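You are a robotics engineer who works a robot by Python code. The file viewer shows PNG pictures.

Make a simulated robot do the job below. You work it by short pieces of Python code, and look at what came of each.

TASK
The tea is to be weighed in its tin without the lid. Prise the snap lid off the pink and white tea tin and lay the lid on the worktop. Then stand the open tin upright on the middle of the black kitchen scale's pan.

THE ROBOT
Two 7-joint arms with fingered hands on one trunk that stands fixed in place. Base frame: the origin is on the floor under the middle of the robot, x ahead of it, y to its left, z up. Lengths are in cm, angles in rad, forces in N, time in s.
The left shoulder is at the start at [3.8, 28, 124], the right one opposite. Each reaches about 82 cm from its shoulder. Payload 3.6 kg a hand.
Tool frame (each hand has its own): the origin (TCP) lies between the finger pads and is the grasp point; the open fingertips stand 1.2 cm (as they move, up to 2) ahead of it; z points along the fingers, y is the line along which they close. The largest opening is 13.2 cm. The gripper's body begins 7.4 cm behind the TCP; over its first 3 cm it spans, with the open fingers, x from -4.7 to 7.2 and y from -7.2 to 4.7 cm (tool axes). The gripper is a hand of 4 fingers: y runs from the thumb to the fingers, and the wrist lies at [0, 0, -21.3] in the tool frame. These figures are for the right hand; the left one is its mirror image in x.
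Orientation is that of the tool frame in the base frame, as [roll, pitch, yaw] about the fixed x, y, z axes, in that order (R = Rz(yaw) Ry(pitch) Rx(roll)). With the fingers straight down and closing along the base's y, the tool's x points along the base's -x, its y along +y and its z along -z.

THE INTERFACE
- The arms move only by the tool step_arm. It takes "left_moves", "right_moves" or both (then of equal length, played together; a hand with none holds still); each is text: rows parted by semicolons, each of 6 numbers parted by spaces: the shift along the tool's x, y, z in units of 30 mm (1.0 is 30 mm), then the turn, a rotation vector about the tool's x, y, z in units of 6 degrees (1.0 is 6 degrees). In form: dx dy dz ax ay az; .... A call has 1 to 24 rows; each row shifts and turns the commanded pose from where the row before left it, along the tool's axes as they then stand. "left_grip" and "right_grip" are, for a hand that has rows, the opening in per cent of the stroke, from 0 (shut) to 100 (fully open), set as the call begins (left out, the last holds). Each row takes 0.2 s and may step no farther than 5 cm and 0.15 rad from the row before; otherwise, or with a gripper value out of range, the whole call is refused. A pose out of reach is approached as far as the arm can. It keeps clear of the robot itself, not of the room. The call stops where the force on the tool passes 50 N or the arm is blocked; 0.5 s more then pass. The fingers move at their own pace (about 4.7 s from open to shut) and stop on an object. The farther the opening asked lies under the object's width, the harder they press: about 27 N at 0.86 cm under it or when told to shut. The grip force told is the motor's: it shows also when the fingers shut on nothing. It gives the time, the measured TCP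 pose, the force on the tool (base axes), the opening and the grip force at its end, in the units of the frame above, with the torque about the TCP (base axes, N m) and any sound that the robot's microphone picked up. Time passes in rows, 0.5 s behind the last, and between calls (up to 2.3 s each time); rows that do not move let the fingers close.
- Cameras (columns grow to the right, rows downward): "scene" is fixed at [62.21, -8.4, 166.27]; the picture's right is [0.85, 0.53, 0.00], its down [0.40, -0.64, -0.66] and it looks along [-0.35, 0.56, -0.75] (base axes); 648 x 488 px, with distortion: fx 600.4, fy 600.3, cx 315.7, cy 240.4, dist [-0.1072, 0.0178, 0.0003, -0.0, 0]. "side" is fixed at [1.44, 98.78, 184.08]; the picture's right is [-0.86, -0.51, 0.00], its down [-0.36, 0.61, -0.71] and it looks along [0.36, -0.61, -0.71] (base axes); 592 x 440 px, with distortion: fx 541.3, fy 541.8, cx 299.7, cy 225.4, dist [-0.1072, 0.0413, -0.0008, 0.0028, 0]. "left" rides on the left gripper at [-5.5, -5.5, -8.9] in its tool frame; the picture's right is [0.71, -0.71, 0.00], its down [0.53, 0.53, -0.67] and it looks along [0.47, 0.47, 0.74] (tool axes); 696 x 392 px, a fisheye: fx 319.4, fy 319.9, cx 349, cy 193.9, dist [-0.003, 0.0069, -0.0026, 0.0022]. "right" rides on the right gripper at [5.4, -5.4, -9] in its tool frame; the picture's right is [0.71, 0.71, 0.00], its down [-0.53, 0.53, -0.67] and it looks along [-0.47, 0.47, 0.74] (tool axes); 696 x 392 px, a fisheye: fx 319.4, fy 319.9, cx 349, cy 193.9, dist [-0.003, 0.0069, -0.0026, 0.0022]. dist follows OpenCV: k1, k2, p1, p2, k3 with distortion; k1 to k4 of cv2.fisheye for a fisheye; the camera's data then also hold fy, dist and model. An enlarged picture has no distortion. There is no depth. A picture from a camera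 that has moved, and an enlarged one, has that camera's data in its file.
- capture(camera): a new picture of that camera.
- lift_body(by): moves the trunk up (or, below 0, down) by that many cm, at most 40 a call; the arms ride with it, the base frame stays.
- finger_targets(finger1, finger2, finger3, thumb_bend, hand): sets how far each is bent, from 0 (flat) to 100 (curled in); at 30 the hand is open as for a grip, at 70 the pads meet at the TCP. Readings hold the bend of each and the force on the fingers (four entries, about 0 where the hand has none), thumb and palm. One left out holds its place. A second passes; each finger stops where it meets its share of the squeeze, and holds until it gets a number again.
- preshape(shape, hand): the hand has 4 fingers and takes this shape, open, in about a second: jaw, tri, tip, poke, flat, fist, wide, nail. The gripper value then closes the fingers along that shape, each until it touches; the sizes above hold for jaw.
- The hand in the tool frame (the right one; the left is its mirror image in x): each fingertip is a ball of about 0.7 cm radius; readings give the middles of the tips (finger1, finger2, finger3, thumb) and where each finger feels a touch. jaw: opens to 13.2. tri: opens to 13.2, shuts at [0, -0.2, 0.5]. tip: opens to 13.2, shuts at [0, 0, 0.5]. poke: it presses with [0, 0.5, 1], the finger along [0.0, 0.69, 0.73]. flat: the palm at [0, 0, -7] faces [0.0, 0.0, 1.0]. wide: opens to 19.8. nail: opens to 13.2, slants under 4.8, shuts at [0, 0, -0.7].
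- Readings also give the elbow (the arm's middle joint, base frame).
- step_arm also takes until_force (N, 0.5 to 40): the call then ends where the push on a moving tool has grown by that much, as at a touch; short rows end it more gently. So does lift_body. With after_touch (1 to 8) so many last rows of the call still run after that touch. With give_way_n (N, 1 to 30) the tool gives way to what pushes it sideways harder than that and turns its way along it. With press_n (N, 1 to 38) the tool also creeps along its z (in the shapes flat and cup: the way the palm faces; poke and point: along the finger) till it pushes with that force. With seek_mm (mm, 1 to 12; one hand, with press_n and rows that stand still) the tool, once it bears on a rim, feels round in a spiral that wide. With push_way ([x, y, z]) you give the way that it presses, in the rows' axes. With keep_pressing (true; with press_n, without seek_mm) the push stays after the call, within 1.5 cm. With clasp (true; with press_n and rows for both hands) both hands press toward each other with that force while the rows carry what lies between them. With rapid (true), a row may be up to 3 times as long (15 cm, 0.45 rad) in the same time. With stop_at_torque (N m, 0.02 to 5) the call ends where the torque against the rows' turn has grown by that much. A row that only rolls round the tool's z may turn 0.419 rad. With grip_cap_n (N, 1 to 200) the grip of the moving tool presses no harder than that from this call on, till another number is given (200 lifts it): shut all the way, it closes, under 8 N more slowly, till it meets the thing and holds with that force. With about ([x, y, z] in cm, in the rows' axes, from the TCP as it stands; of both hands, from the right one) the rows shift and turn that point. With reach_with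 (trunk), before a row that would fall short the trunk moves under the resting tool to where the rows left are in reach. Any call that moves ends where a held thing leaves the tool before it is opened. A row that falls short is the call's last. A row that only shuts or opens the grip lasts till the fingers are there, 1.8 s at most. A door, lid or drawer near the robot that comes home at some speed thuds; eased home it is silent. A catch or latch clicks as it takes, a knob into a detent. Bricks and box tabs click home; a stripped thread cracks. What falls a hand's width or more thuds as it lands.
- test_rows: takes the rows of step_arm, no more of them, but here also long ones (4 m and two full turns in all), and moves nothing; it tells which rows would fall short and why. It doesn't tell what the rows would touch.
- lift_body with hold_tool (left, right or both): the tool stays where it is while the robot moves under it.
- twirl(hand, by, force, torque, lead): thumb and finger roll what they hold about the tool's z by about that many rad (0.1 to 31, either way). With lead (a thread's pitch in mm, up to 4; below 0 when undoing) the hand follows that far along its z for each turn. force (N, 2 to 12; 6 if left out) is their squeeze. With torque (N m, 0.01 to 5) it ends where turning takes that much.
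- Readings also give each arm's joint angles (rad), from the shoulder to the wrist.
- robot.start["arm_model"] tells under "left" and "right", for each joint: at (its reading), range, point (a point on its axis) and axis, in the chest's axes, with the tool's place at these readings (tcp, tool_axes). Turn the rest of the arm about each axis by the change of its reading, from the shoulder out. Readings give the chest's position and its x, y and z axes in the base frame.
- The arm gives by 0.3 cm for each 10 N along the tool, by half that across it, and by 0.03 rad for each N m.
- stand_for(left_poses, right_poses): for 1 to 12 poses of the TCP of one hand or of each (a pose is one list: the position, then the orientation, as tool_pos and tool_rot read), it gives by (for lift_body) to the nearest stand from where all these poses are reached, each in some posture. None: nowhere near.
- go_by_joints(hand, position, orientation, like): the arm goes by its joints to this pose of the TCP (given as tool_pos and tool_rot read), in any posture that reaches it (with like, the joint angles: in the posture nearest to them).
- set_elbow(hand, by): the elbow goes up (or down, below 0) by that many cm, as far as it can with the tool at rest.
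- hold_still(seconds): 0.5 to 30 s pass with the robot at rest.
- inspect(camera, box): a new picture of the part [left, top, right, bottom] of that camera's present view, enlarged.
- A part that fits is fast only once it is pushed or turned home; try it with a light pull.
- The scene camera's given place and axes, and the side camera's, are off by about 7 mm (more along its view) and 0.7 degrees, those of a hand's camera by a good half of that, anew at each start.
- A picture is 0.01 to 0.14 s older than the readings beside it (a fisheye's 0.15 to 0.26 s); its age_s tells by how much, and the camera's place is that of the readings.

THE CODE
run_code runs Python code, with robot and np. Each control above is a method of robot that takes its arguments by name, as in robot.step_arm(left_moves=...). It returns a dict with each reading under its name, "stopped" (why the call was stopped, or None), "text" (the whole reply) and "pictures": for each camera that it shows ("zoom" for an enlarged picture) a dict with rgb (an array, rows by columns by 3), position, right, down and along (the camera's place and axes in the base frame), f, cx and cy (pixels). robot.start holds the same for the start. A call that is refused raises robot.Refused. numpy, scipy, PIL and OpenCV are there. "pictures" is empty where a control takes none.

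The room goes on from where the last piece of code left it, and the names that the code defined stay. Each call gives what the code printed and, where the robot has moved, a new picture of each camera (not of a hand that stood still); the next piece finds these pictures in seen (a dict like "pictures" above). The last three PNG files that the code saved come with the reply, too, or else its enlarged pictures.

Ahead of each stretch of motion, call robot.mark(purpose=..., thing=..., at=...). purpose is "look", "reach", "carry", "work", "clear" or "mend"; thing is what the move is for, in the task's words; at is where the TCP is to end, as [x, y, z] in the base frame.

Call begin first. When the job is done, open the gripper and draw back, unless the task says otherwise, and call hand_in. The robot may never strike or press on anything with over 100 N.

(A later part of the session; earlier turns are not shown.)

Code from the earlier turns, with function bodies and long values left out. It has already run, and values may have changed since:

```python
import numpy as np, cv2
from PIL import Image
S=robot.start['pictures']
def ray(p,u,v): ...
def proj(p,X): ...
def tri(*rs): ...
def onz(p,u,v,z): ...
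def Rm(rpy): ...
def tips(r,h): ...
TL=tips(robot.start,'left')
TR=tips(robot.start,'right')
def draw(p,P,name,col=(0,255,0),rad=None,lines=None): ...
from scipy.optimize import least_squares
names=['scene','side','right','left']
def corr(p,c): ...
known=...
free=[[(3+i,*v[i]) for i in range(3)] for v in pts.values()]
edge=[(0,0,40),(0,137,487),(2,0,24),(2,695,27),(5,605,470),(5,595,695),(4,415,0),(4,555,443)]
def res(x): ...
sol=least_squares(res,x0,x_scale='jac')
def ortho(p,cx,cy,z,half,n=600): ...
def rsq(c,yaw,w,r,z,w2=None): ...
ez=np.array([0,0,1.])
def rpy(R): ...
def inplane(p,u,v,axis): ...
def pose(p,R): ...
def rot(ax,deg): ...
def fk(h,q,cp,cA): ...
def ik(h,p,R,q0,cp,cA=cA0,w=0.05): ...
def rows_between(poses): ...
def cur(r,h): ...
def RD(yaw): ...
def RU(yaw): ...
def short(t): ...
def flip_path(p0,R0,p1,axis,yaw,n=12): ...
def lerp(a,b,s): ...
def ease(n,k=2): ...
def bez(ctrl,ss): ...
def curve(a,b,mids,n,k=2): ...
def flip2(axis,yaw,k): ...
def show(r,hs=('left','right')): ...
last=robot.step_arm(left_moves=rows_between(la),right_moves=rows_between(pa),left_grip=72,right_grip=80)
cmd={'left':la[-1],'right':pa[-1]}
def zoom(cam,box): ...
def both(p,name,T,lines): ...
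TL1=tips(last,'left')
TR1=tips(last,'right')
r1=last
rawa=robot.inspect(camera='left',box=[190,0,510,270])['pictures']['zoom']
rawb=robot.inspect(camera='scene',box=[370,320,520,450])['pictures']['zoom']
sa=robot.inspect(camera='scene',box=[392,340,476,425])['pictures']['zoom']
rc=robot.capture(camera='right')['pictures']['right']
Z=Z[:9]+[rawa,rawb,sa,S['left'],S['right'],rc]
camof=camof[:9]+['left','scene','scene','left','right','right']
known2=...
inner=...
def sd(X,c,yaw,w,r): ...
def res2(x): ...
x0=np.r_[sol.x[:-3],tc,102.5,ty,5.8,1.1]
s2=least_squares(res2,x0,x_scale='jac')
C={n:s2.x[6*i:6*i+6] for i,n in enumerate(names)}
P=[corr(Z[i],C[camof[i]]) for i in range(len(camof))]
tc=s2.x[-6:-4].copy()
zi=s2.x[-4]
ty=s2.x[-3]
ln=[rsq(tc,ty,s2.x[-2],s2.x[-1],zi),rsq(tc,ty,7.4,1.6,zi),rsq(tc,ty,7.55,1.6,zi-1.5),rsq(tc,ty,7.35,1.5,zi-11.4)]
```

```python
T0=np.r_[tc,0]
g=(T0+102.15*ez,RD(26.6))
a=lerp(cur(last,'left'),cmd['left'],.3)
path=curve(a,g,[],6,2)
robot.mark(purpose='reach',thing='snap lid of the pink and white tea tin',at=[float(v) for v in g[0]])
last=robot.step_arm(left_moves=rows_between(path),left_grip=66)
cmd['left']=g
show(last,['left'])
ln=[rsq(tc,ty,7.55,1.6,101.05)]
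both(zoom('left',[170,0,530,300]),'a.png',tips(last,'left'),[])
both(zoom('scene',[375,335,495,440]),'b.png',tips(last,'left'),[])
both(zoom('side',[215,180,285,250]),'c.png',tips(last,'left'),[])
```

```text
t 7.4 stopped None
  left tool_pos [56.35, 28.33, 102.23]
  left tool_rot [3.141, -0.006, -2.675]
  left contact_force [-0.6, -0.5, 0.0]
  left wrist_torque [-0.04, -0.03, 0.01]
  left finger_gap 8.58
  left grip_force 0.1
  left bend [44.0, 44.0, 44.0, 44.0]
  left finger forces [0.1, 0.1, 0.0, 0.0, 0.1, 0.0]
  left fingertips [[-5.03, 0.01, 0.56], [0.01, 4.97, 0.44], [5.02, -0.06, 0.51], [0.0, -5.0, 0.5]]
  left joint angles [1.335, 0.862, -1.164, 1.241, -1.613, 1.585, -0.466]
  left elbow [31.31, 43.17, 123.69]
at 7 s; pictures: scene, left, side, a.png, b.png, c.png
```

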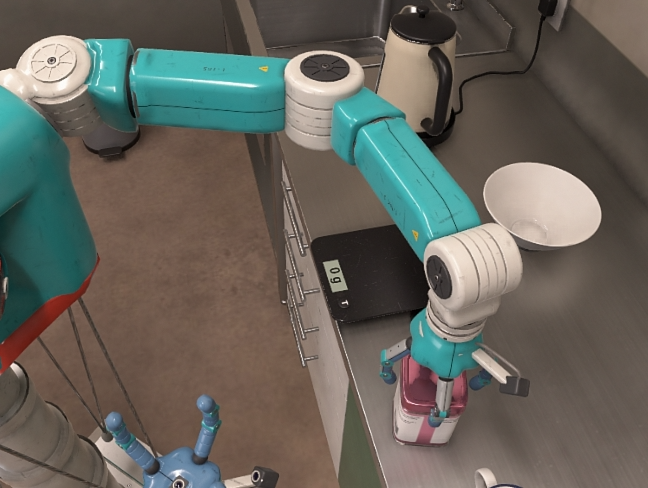

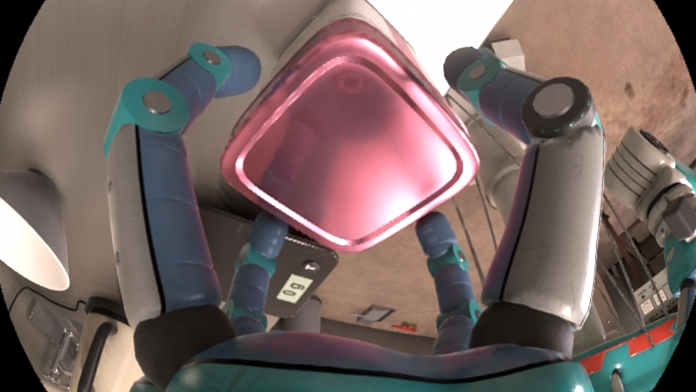

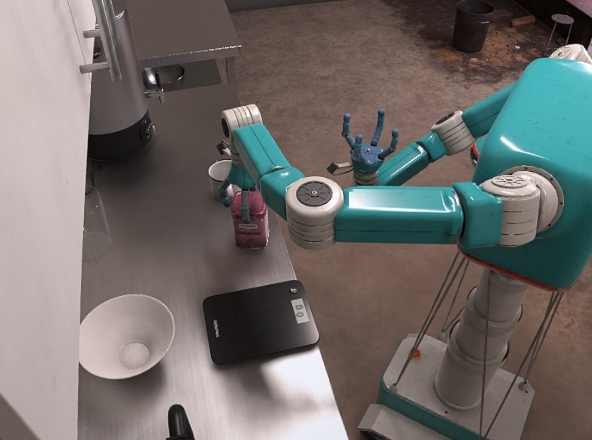

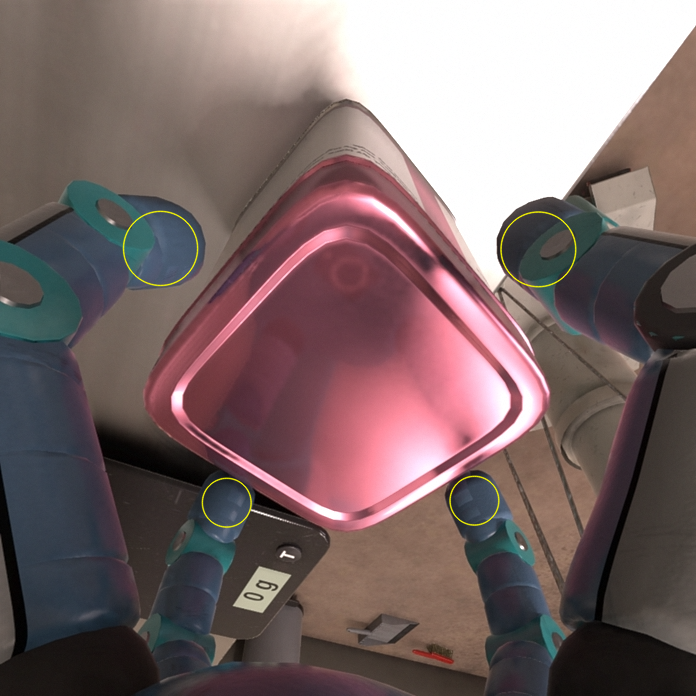

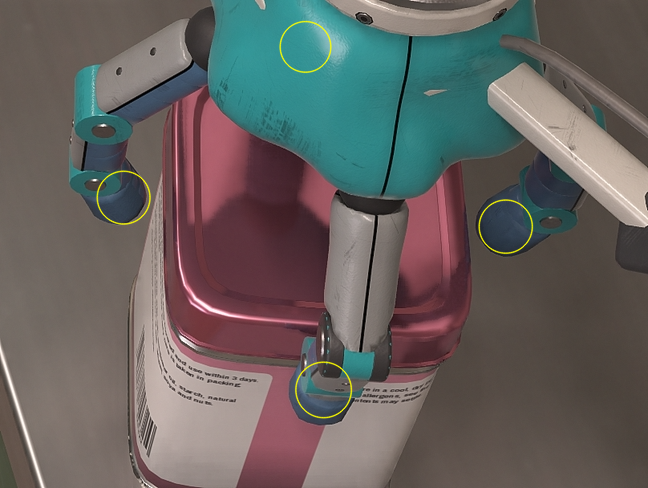

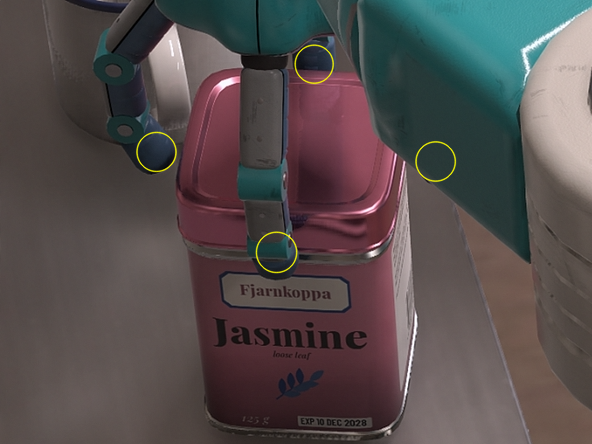

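```python
last=robot.step_arm(left_moves='0 0 0 0 0 0',left_grip=0)
print(last['text'])
both(zoom('left',[170,0,530,300]),'a.png',[],[])
both(zoom('scene',[375,335,495,440]),'b.png',[],[])
both(zoom('side',[215,180,285,250]),'c.png',[],[])
```

```text
clock: 8.7
left_tool_pos: [56.36, 28.34, 102.22]
left_tool_rot: [3.141, -0.006, -2.675]
left_contact_force: [1.1, -0.1, 0.5]
left_mean force: [-0.3, -0.16, -0.15]
left_wrist_torque: [-0.03, 0.01, -0.03]
left_finger_gap: 7.4
left_grip_force: 27.5
left_shape: jaw
left_bend: [47.0, 47.0, 48.0, 48.0]
left_finger forces: [24.0, 24.4, 23.3, 0.0, 26.4, 0.0]
left_fingertips: [[-4.54, 0.07, 0.47], [0.08, 4.39, 0.56], [4.31, 0.02, 0.45], [-0.04, -4.43, 0.53]]
left_touch: [[-4.23, -0.07, 0.53], [0.01, 4.15, 0.43], [3.98, 0.04, 0.53], [0.02, -4.03, 0.45]]
left_joint angles: [1.335, 0.864, -1.164, 1.243, -1.613, 1.585, -0.466]
left_elbow: [31.31, 43.17, 123.69]
right_tool_pos: [40.1, 2.01, 112.94]
right_tool_rot: [0.0, 0.001, 1.573]
right_contact_force: [-0.6, 0.7, 0.3]
right_mean force: [0.09, -0.1, -0.11]
right_wrist_torque: [-0.02, -0.02, 0.04]
right_finger_gap: 10.41
right_grip_force: 0.0
right_shape: jaw
right_bend: [38.0, 38.0, 38.0, 39.0]
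right_finger forces: [0.0, 0.1, 0.0, 0.1, 0.1, 0.1]
right_fingertips: [[5.89, -0.05, 0.53], [-0.06, 5.89, 0.53], [-5.88, -0.06, 0.51], [0.02, -5.94, 0.57]]
right_joint angles: [0.85, -0.045, -1.213, 0.874, -2.335, -1.876, 2.058]
right_elbow: [25.49, -20.89, 102.73]
left joints allow a turn about the tool's z of: [2.443, -3.491]
trunk travel left (down, up): [-50.8, 16.8]
chest position: [0.38, -0.09, 123.1]
chest axes: [[1.0, 0.0, -0.0099], [0.0, 1.0, 0.0], [0.0099, 0.0, 1.0]]
at 9 s; pictures: scene, left, side, a.png, b.png, c.png
```

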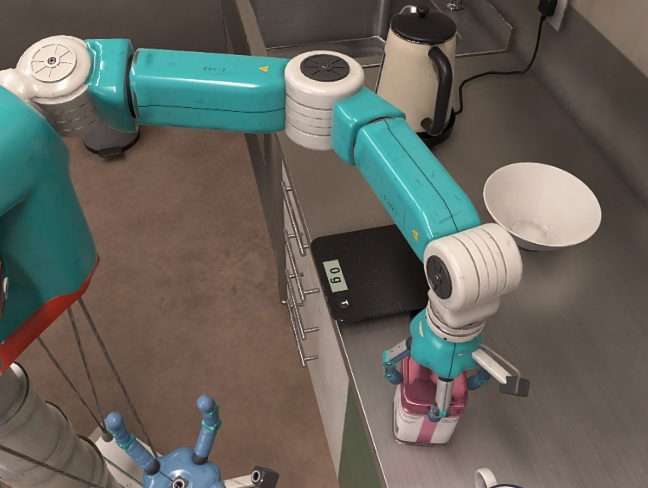

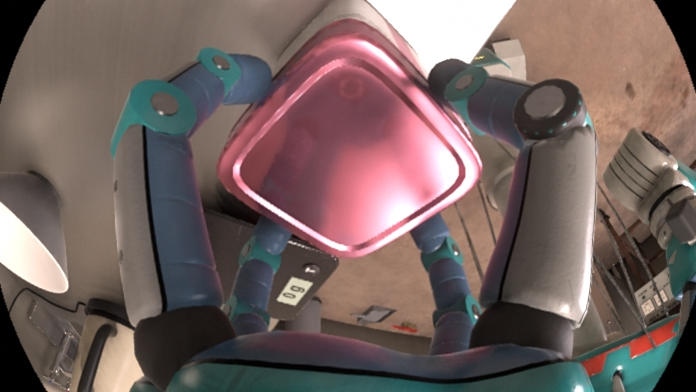

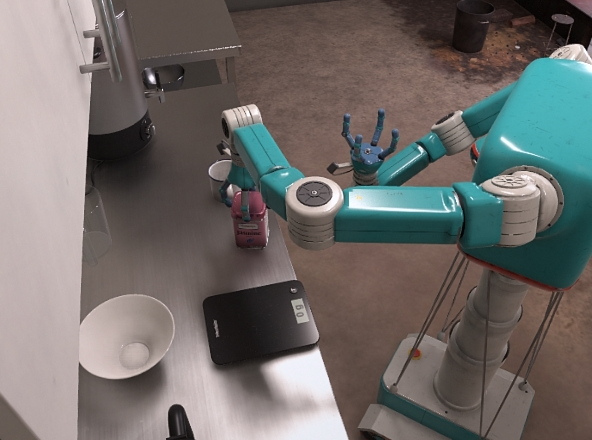

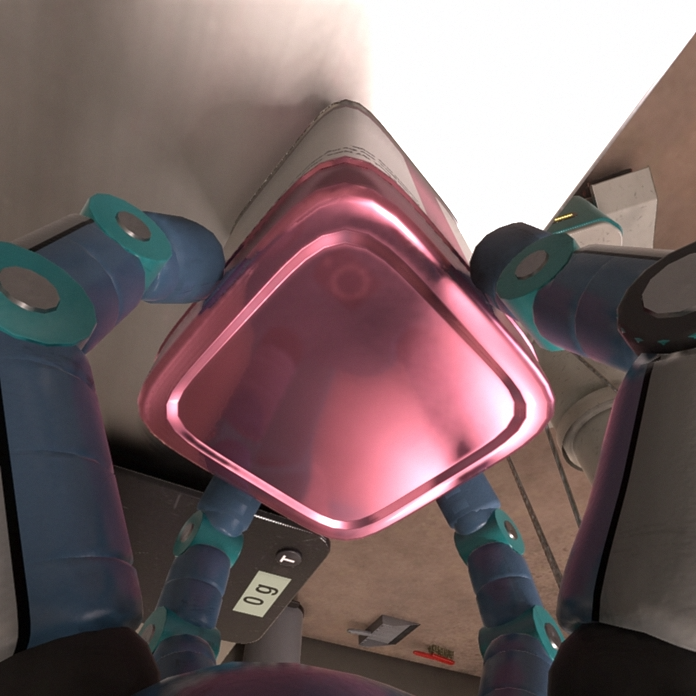

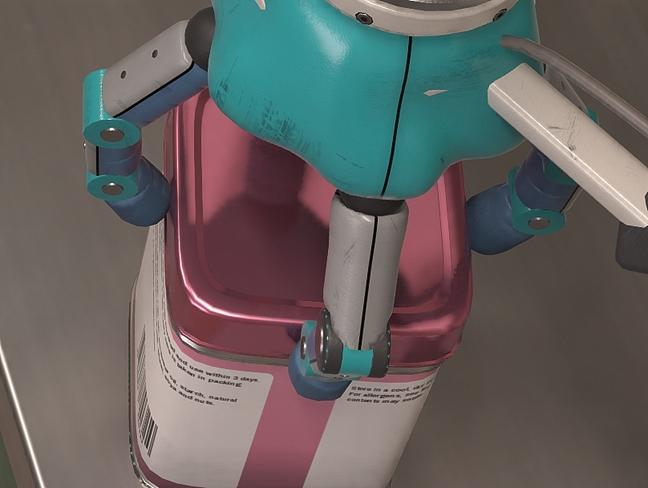

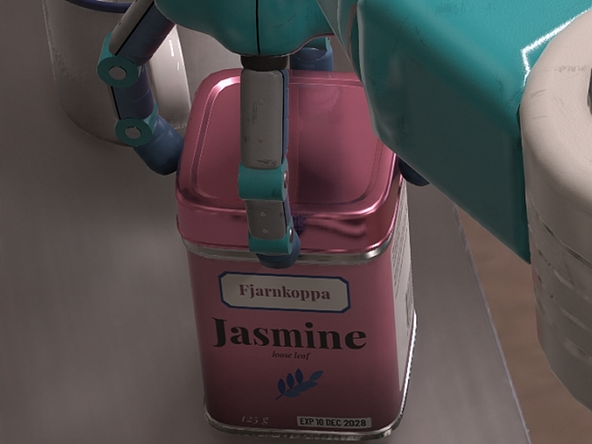

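```python
gl=cur(last,'left')
robot.mark(purpose='carry',thing='pink and white tea tin, into the holding hand',at=[40.1,2.0,120.5])
b=(gl[0]+1.5*ez,gl[1])
path=curve(gl,b,[],3,1)+[b,b]
last=robot.step_arm(left_moves=rows_between(path))
show(last,['left']);print(last.get('left_mean force'))
both(zoom('left',[170,0,530,300]),'a.png',[],[])
both(zoom('scene',[375,335,495,455]),'b.png',[],[])
both(zoom('side',[215,180,285,255]),'c.png',[],[])
```

```text
t 9.8 stopped None
  left tool_pos [56.35, 28.34, 103.72]
  left tool_rot [3.141, -0.005, -2.675]
  left contact_force [-0.2, -0.6, -2.6]
  left wrist_torque [0.02, 0.0, -0.01]
  left finger_gap 7.41
  left grip_force 27.3
  left bend [47.0, 47.0, 48.0, 48.0]
  left finger forces [24.1, 24.4, 23.2, 0.1, 26.1, 0.0]
  left fingertips [[-4.54, 0.07, 0.47], [0.08, 4.39, 0.56], [4.31, 0.02, 0.45], [-0.04, -4.43, 0.53]]
  left joint angles [1.358, 0.874, -1.155, 1.251, -1.599, 1.611, -0.461]
  left elbow [31.62, 43.26, 124.07]
[-0.03, -0.15, -2.2]
at 10 s; pictures: scene, left, side, a.png, b.png, c.png
```

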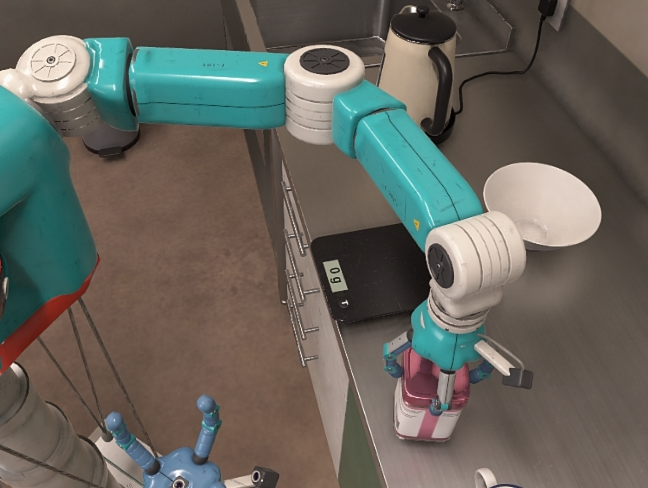

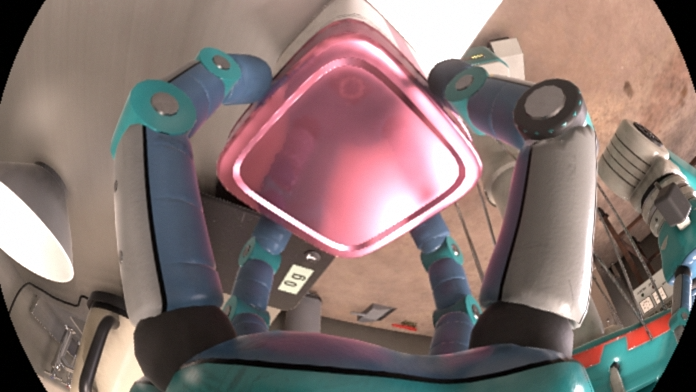

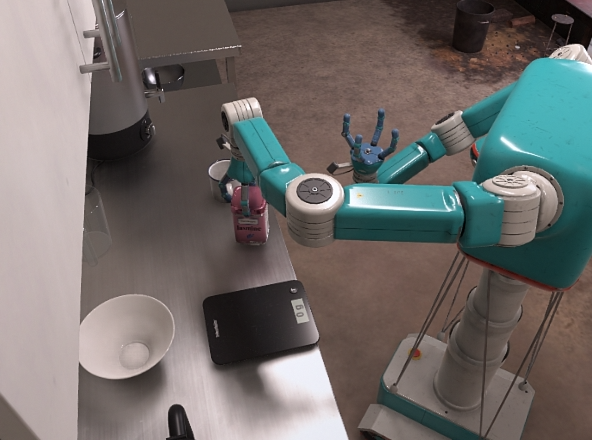

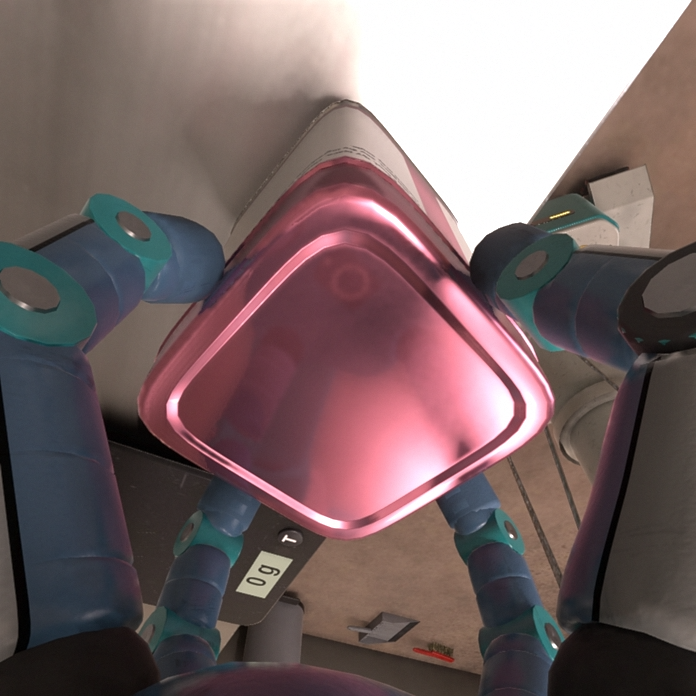

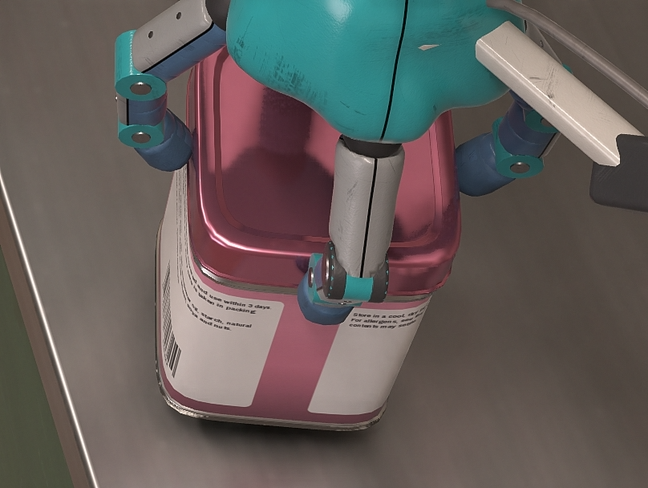

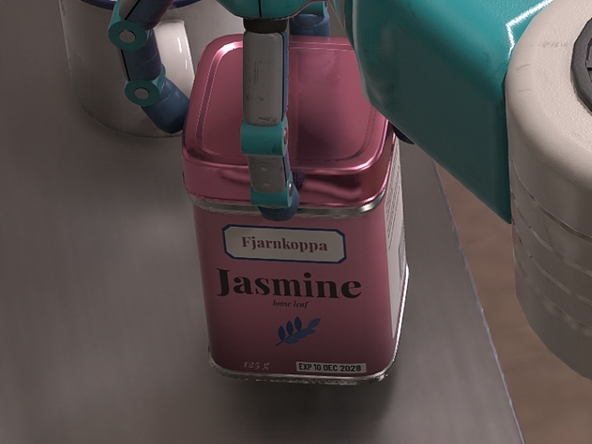

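```python
from scipy.interpolate import splev
def bspl(ctrl,n=600):
    ctrl=np.array(ctrl,float);k=min(3,len(ctrl)-1)
    t=np.r_[np.zeros(k),np.linspace(0,1,len(ctrl)-k+1),np.ones(k)]
    return np.array(splev(np.linspace(0,1,n),(t,ctrl.T,k))).T
def prof(n,k0,k1):
    v=np.array([min(1,(i+.7)/(k0+.5),(n-1-i+.7)/(k1+.5)) for i in range(n)]);return np.r_[0,np.cumsum(v)/v.sum()]
def spath(a,b,mids,n,k0=3,k1=3,r0=0.,r1=1.):
    Q=bspl([a[0],*mids,b[0]]);L=np.r_[0,np.cumsum(np.linalg.norm(np.diff(Q,axis=0),axis=1))]
    out=[]
    for s in prof(n,k0,k1):
        u=np.clip((s-r0)/(r1-r0),0,1);u=u*u*(3-2*u)
        out.append((np.array([np.interp(s*L[-1],L,Q[:,i]) for i in range(3)]),lerp(a,b,u)[1]))
    return out
hp,hR=cur(last,'right')
a=cur(last,'left')
Rh=RD(0.1)
off=np.array([-0.11,-0.02,0])
goal=(np.r_[hp[:2],120.2]-Rh@off,Rh)
path=spath(a,goal,[a[0]+[0,0,6],np.r_[50,18,123],np.r_[goal[0][:2]+[.5,.8],130.5],np.r_[goal[0][:2],127],np.r_[goal[0][:2],124]],22,4,10,0.03,.75)
TRr=tips(last,'right')
def boxd(X,p,R,z0,z1,w=3.75):
    q=(X-p)@R;d=np.stack([np.abs(q[:,0])-w,np.abs(q[:,1])-w,np.maximum(z0-q[:,2],q[:,2]-z1)],1)
    return np.linalg.norm(np.maximum(d,0),axis=1).min()-.8
cl=[round(boxd(TRr,p,R,-.6,11.1),1) for p,R in path];print(cl)
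tt=robot.test_rows(left_moves=rows_between(path))['text'];print(tt)
if min(cl)>1.0 and tt.startswith('every'):
    last=robot.step_arm(left_moves=rows_between(path))
    show(last)
    both(zoom('scene',[70,320,270,488]),'b.png',[],[])
    both(zoom('side',[315,80,415,190]),'c.png',[],[])
```

```text
[np.float64(22.3), np.float64(22.0), np.float64(21.4), np.float64(20.4), np.float64(18.7), np.float64(16.6), np.float64(14.4), np.float64(12.0), np.float64(9.4), np.float64(6.8), np.float64(4.1), np.float64(1.9), np.float64(1.7), np.float64(2.8), np.float64(3.4), np.float64(3.3), np.float64(1.9), np.float64(1.2), np.float64(1.2), np.float64(1.2), np.float64(1.2), np.float64(1.2), np.float64(1.2)]
every row is in reach
left fingertips at the last pose, as now bent (base frame): [[44.4, 2.1, 119.6], [39.9, 6.5, 119.6], [35.6, 2.1, 119.6], [39.9, -2.3, 119.6]]
t 14.7 stopped None
  left tool_pos [39.92, 1.97, 120.18]
  left tool_rot [-3.138, 0.005, -3.136]
  left contact_force [-0.6, -0.2, -2.1]
  left wrist_torque [-0.02, 0.0, -0.01]
  left finger_gap 7.4
  left grip_force 27.3
  left bend [47.0, 47.0, 48.0, 48.0]
  left finger forces [24.0, 24.4, 23.6, 0.0, 25.9, 0.0]
  left fingertips [[-4.54, 0.07, 0.47], [0.08, 4.39, 0.56], [4.31, 0.02, 0.45], [-0.04, -4.43, 0.53]]
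  left joint angles [1.929, 0.59, -1.283, 1.578, -1.166, 1.637, -0.148]
  left elbow [32.5, 29.95, 138.2]
  right tool_pos [40.1, 2.0, 112.94]
  right tool_rot [0.0, 0.001, 1.573]
  right contact_force [0.6, -0.4, -0.1]
  right wrist_torque [0.0, 0.0, -0.02]
  right finger_gap 10.41
  right grip_force 0.0
  right bend [38.0, 38.0, 38.0, 39.0]
  right finger forces [0.1, 0.0, 0.0, 0.0, 0.0, 0.0]
  right fingertips [[5.89, -0.05, 0.53], [-0.06, 5.89, 0.53], [-5.88, -0.06, 0.51], [0.02, -5.94, 0.57]]
  right joint angles [0.85, -0.047, -1.213, 0.871, -2.335, -1.878, 2.059]
  right elbow [25.49, -20.89, 102.73]
at 15 s; pictures: scene, left, side, b.png, c.png
```

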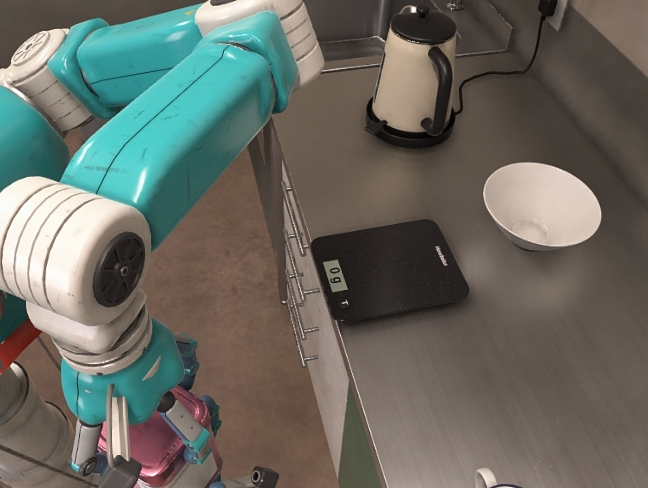

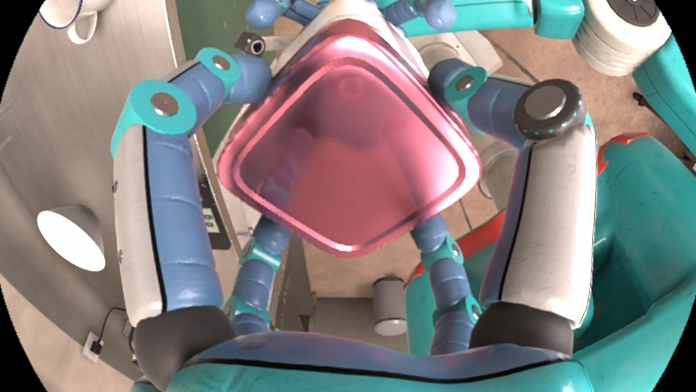

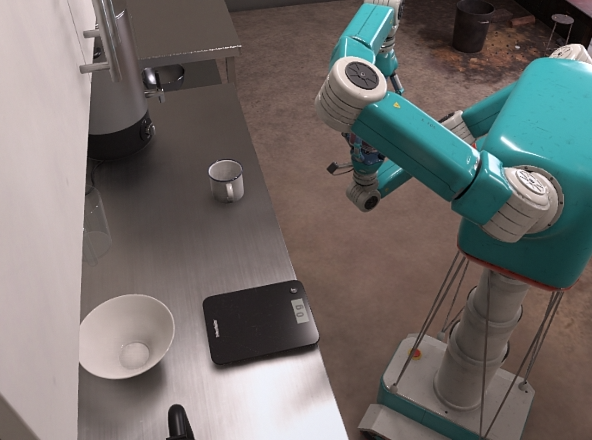

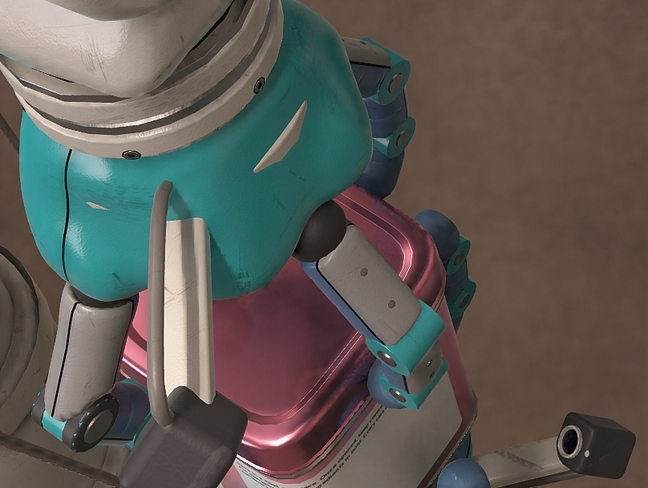

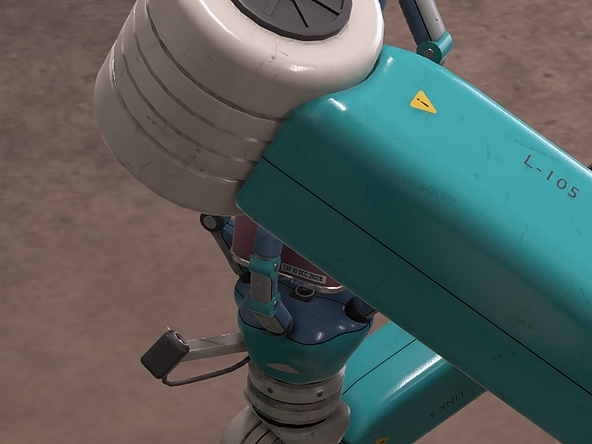

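```python
rc=corr(robot.capture(camera='right')['pictures']['right'],C['right'])
both(rc,'a.png',tips(last,'right'),[rsq(hp[:2],0.002,7.4,1.5,109.2),rsq(hp[:2],0.002,7.55,1.5,119.1)])
im=Image.open('a.png');im.resize((1392,784),Image.LANCZOS).save('a.png')
```

```text
at 15 s; pictures: a.png
```

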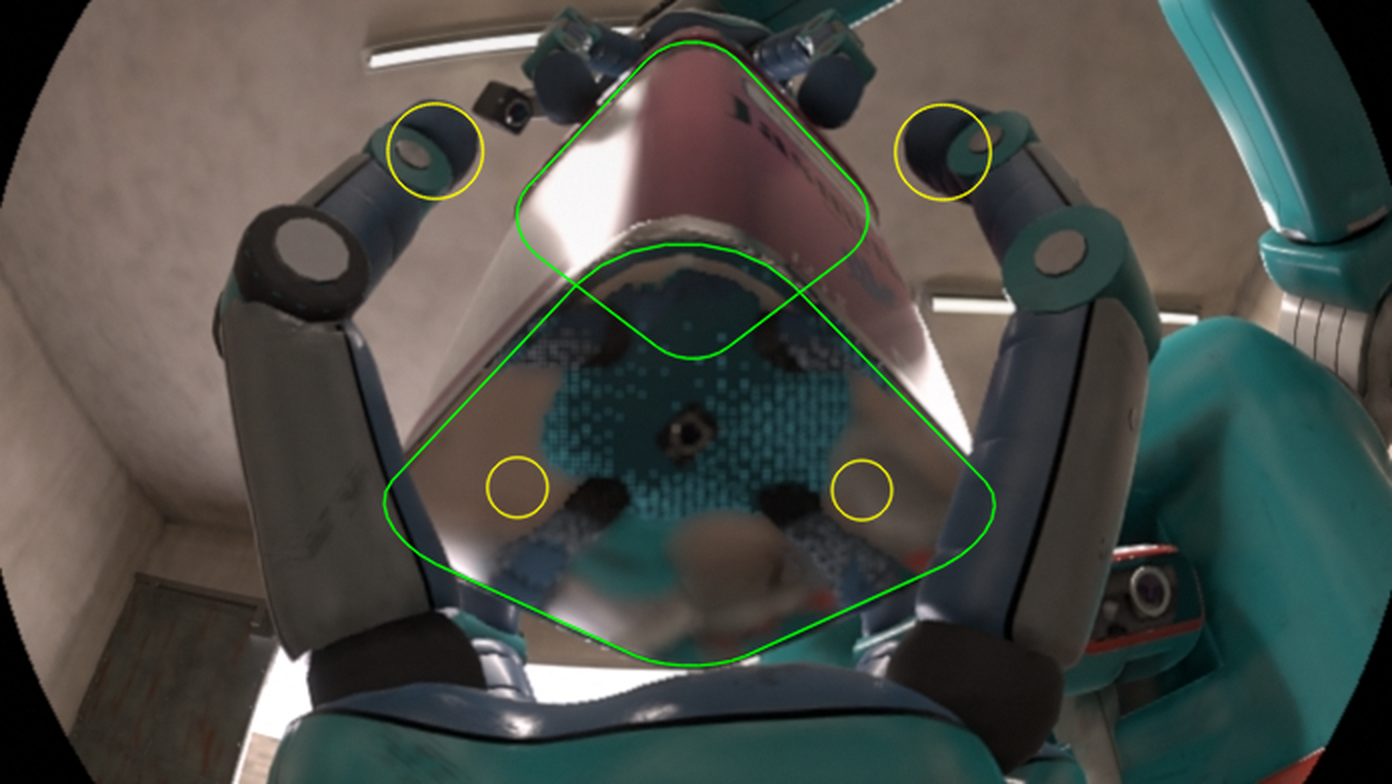

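```python
robot.mark(purpose='reach',thing='body of the pink and white tea tin',at=[float(v) for v in hp])
last=robot.step_arm(right_moves='0 0 0 0 0 0',right_grip=0)
print(last['text'])
```

```text
clock: 17.2
left_tool_pos: [39.91, 1.98, 120.16]
left_tool_rot: [-3.138, 0.005, -3.136]
left_contact_force: [-0.3, -0.6, -3.6]
left_mean force: [0.0, -0.02, -2.6]
left_wrist_torque: [-0.01, 0.04, -0.01]
left_finger_gap: 7.4
left_grip_force: 26.2
left_shape: jaw
left_bend: [47.0, 47.0, 48.0, 48.0]
left_finger forces: [23.9, 24.5, 23.5, 0.0, 25.9, 0.0]
left_fingertips: [[-4.54, 0.07, 0.47], [0.08, 4.39, 0.56], [4.31, 0.02, 0.45], [-0.04, -4.43, 0.53]]
left_touch: [[-4.23, -0.07, 0.49], [-0.05, 4.06, 0.5], [4.01, -0.01, 0.48], [-0.03, -4.06, 0.44]]
left_joint angles: [1.929, 0.59, -1.283, 1.576, -1.166, 1.637, -0.148]
left_elbow: [33.01, 29.93, 138.31]
right_tool_pos: [40.1, 2.02, 112.97]
right_tool_rot: [-0.001, 0.003, 1.574]
right_contact_force: [0.4, 0.4, 0.8]
right_mean force: [-0.1, 0.14, -0.06]
right_wrist_torque: [0.0, -0.02, 0.0]
right_finger_gap: 6.72
right_grip_force: 26.8
right_shape: jaw
right_bend: [50.0, 50.0, 50.0, 49.0]
right_finger forces: [23.6, 25.0, 23.7, 0.0, 25.7, 0.0]
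right_fingertips: [[4.15, -0.02, 0.52], [0.02, 4.0, 0.5], [-3.98, -0.06, 0.48], [0.0, -3.94, 0.46]]
right_touch: [[3.73, 0.06, 0.55], [0.03, 3.55, 0.48], [-3.57, 0.06, 0.48], [-0.05, -3.8, 0.42]]
right_joint angles: [0.85, -0.045, -1.215, 0.873, -2.335, -1.878, 2.059]
right_elbow: [25.49, -20.89, 102.73]
right joints allow a turn about the tool's z of: [1.047, -1.571]
trunk travel left (down, up): [-50.8, 16.8]
chest position: [0.38, -0.09, 123.16]
chest axes: [[1.0, 0.0, -0.0098], [0.0, 1.0, 0.0], [0.0098, 0.0, 1.0]]
at 17 s; pictures: scene, right, side
```

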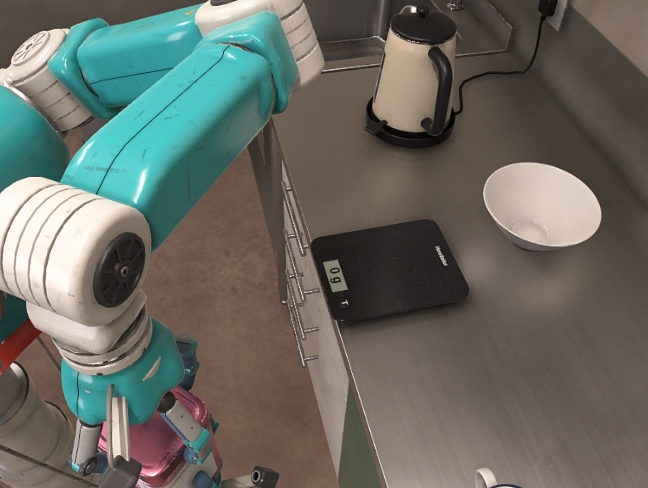

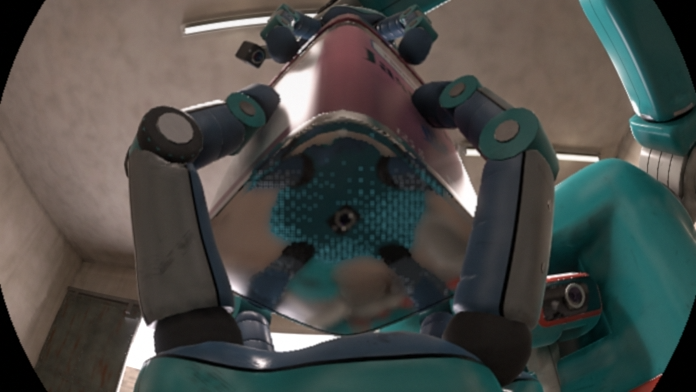

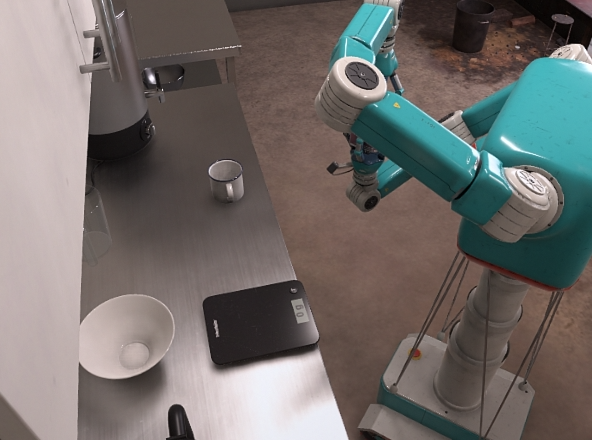

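```python
a=cur(last,'left');held=a
piv=a[0]+np.array([0,3.7,0.3])
path=[a]
for s in np.linspace(0,1,11)[1:]:
    Rt=rot([1,0,0],-4*s)
    path.append((piv+Rt@(a[0]-piv)+1.2*s*ez,Rt@a[1]))
print(path[-1][0])
robot.mark(purpose='work',thing='snap lid of the pink and white tea tin',at=[float(v) for v in path[-1][0]])
last=robot.step_arm(left_moves=rows_between(path),until_force=32)
print(last['text'])
both(zoom('right',[220,0,480,150]),'a.png',[],[])
both(zoom('scene',[70,360,270,488]),'b.png',[],[])
```

```text
[ 39.91   1.97 121.62]
clock: 19.7
left_tool_pos: [39.96, 2.03, 121.77]
left_tool_rot: [-3.074, 0.01, -3.138]
left_contact_force: [-0.5, -0.1, -0.1]
left_wrist_torque: [-0.03, -0.03, -0.02]
left_finger_gap: 7.4
left_grip_force: 26.8
left_shape: jaw
left_bend: [47.0, 47.0, 48.0, 47.0]
left_finger forces: [24.1, 24.9, 24.5, 0.1, 25.4, 0.1]
left_fingertips: [[-4.54, 0.07, 0.47], [0.08, 4.39, 0.56], [4.31, 0.02, 0.45], [-0.04, -4.43, 0.53]]
left_touch: [[-4.25, -0.04, 0.51], [-0.02, 4.1, 0.4], [4.01, 0.03, 0.52], [-0.04, -3.99, 0.52]]
left_joint angles: [1.925, 0.627, -1.244, 1.59, -1.152, 1.616, -0.155]
left_elbow: [32.43, 30.83, 138.82]
right_tool_pos: [40.05, 2.04, 112.97]
right_tool_rot: [0.001, 0.002, 1.573]
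right_contact_force: [0.1, -0.2, -0.1]
right_wrist_torque: [0.02, 0.01, 0.04]
right_finger_gap: 6.72
right_grip_force: 27.5
right_shape: jaw
right_bend: [50.0, 50.0, 50.0, 49.0]
right_finger forces: [23.8, 25.1, 23.6, 0.1, 25.5, 0.0]
right_fingertips: [[4.15, -0.02, 0.52], [0.02, 4.0, 0.5], [-3.98, -0.06, 0.48], [0.0, -3.94, 0.46]]
right_touch: [[3.72, -0.01, 0.45], [-0.04, 3.67, 0.42], [-3.62, 0.0, 0.52], [-0.06, -3.8, 0.53]]
right_joint angles: [0.848, -0.047, -1.215, 0.869, -2.335, -1.88, 2.061]
right_elbow: [25.49, -20.89, 102.73]
left joints allow a turn about the tool's z of: [2.793, -4.014]
trunk travel left (down, up): [-50.8, 16.8]
chest position: [0.38, -0.08, 123.16]
chest axes: [[1.0, 0.0, -0.0098], [0.0, 1.0, -0.0001], [0.0098, 0.0001, 1.0]]
heard: pop
at 20 s; pictures: scene, left, side, a.png, b.png
```

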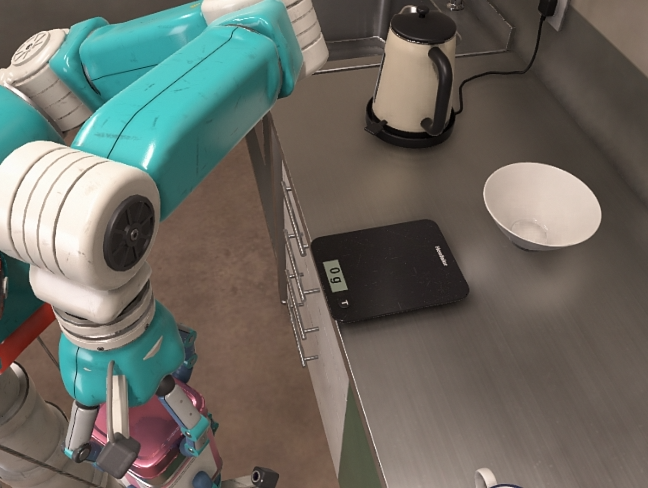

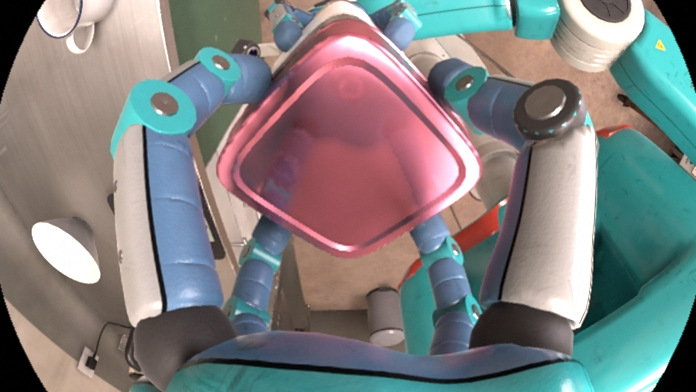

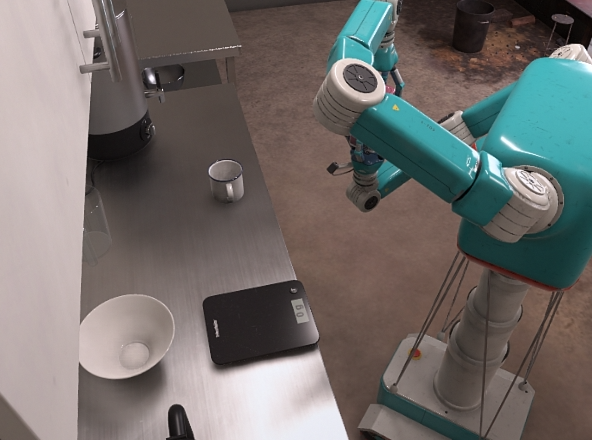

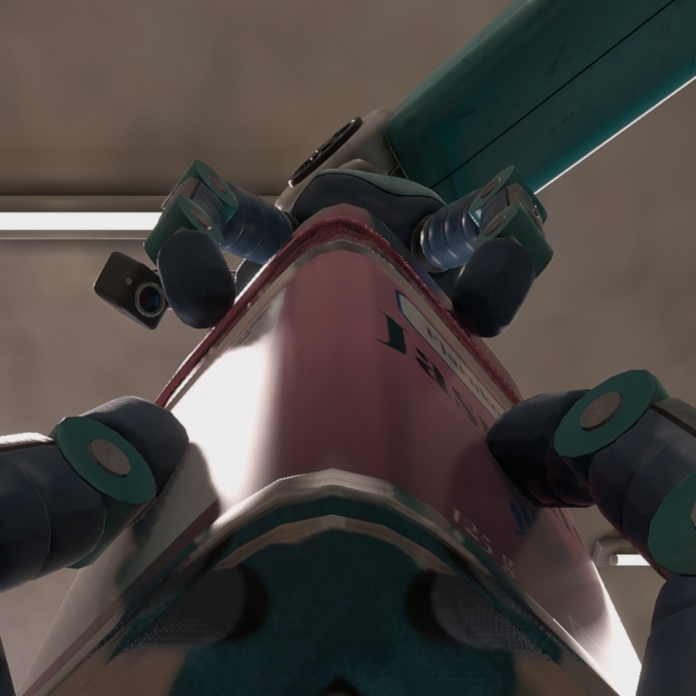

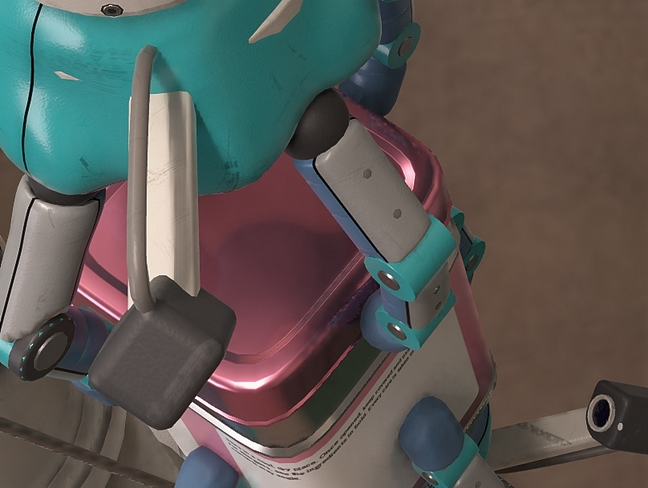

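```python
a=cur(last,'left')
LP=np.array([57.3,31.5])
goal=(np.r_[LP,93.6],RD(22))
path=spath(a,goal,[a[0]+[0,0,2],a[0]+[0,0,4.2],np.r_[45,10.5,125.5],np.r_[LP-[1,1.7],108],np.r_[LP,98]],20,6,5,0.04,.85)
print([np.round(p,1).tolist() for p,R in path])
tt=robot.test_rows(left_moves=rows_between(path))['text'];print(tt)
if tt.startswith('every'):
    robot.mark(purpose='carry',thing='snap lid, to the worktop',at=[57.3,31.5,92.5])
    last=robot.step_arm(left_moves=rows_between(path))
    show(last,['left'])
    if not last['stopped'] and last['left_finger_gap']>7:
        last=robot.step_arm(left_moves='; '.join(['0 0 0.06 0 0 0']*9),until_force=3)
        print(last['text'])
    both(zoom('scene',[360,350,500,470]),'a.png',[],[])
    both(zoom('scene',[70,360,270,488]),'b.png',[],[])
    both(zoom('side',[315,70,415,170]),'c.png',[],[])
```

```text
[[40.0, 2.0, 121.8], [40.0, 2.0, 122.2], [40.0, 2.1, 123.1], [40.2, 2.4, 124.6], [41.1, 4.0, 125.5], [42.5, 6.3, 125.4], [44.1, 9.0, 124.5], [45.8, 11.9, 122.9], [47.4, 14.7, 121.0], [49.0, 17.3, 118.9], [50.5, 19.8, 116.6], [51.9, 22.3, 114.2], [53.2, 24.6, 111.6], [54.5, 26.7, 108.8], [55.6, 28.6, 105.8], [56.4, 30.0, 102.5], [56.9, 30.9, 99.5], [57.2, 31.3, 97.0], [57.3, 31.5, 95.2], [57.3, 31.5, 94.1], [57.3, 31.5, 93.6]]
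every row is in reach
left fingertips at the last pose, as now bent (base frame): [[61.3, 33.1, 92.8], [55.4, 35.5, 92.8], [53.1, 29.8, 92.8], [58.7, 27.4, 92.8]]
t 24.2 stopped None
  left tool_pos [57.11, 31.41, 93.44]
  left tool_rot [-3.141, -0.003, -2.761]
  left contact_force [-0.8, 0.5, -0.2]
  left wrist_torque [0.03, -0.01, 0.01]
  left finger_gap 7.4
  left grip_force 27.4
  left bend [47.0, 47.0, 48.0, 47.0]
  left finger forces [23.9, 25.2, 24.6, 0.0, 25.4, 0.0]
  left fingertips [[-4.54, 0.07, 0.47], [0.08, 4.39, 0.56], [4.31, 0.02, 0.45], [-0.04, -4.43, 0.53]]
  left joint angles [1.34, 0.85, -1.484, 1.124, -1.475, 1.292, -0.668]
  left elbow [31.81, 42.78, 122.66]
clock: 26.3
left_tool_pos: [57.07, 31.4, 92.29]
left_tool_rot: [-3.141, -0.003, -2.761]
left_contact_force: [-0.1, -0.8, -0.3]
left_wrist_torque: [0.03, -0.02, 0.0]
left_finger_gap: 7.41
left_grip_force: 27.0
left_shape: jaw
left_bend: [47.0, 47.0, 48.0, 47.0]
left_finger forces: [24.2, 26.1, 25.6, 0.1, 24.8, 0.0]
left_fingertips: [[-4.54, 0.07, 0.47], [0.08, 4.39, 0.56], [4.31, 0.02, 0.45], [-0.04, -4.43, 0.53]]
left_touch: [[-4.24, 0.02, 0.55], [0.01, 4.08, 0.57], [4.04, -0.02, 0.45], [-0.01, -4.08, 0.48]]
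left_joint angles: [1.325, 0.838, -1.485, 1.11, -1.482, 1.278, -0.672]
left_elbow: [31.29, 42.56, 121.79]
right_tool_pos: [40.04, 2.04, 112.96]
right_tool_rot: [0.001, 0.002, 1.573]
right_contact_force: [0.8, -1.0, 0.6]
right_wrist_torque: [-0.01, -0.03, 0.02]
right_finger_gap: 6.72
right_grip_force: 26.9
right_shape: jaw
right_bend: [50.0, 50.0, 50.0, 49.0]
right_finger forces: [24.2, 26.5, 23.8, 0.0, 25.5, 0.0]
right_fingertips: [[4.15, -0.02, 0.52], [0.02, 4.0, 0.5], [-3.98, -0.06, 0.48], [0.0, -4.15, 0.36]]
right_touch: [[3.76, -0.05, 0.43], [0.0, 3.57, 0.52], [-3.59, 0.01, 0.5], [0.03, -3.74, 0.53]]
right_joint angles: [0.85, -0.045, -1.215, 0.873, -2.335, -1.878, 2.059]
right_elbow: [25.54, -20.73, 102.74]
left joints allow a turn about the tool's z of: [2.269, -3.665]
trunk travel left (down, up): [-50.8, 16.8]
chest position: [0.37, -0.09, 123.08]
chest axes: [[1.0, 0.0, -0.0098], [0.0, 1.0, 0.0], [0.0098, 0.0, 1.0]]
stopped in row 8 (left hand): the force on the tool changed by as much as was asked; the commanded pose now lies on the row's line, as far along as the tool got
at 26 s; pictures: scene, left, side, a.png, b.png, c.png
```

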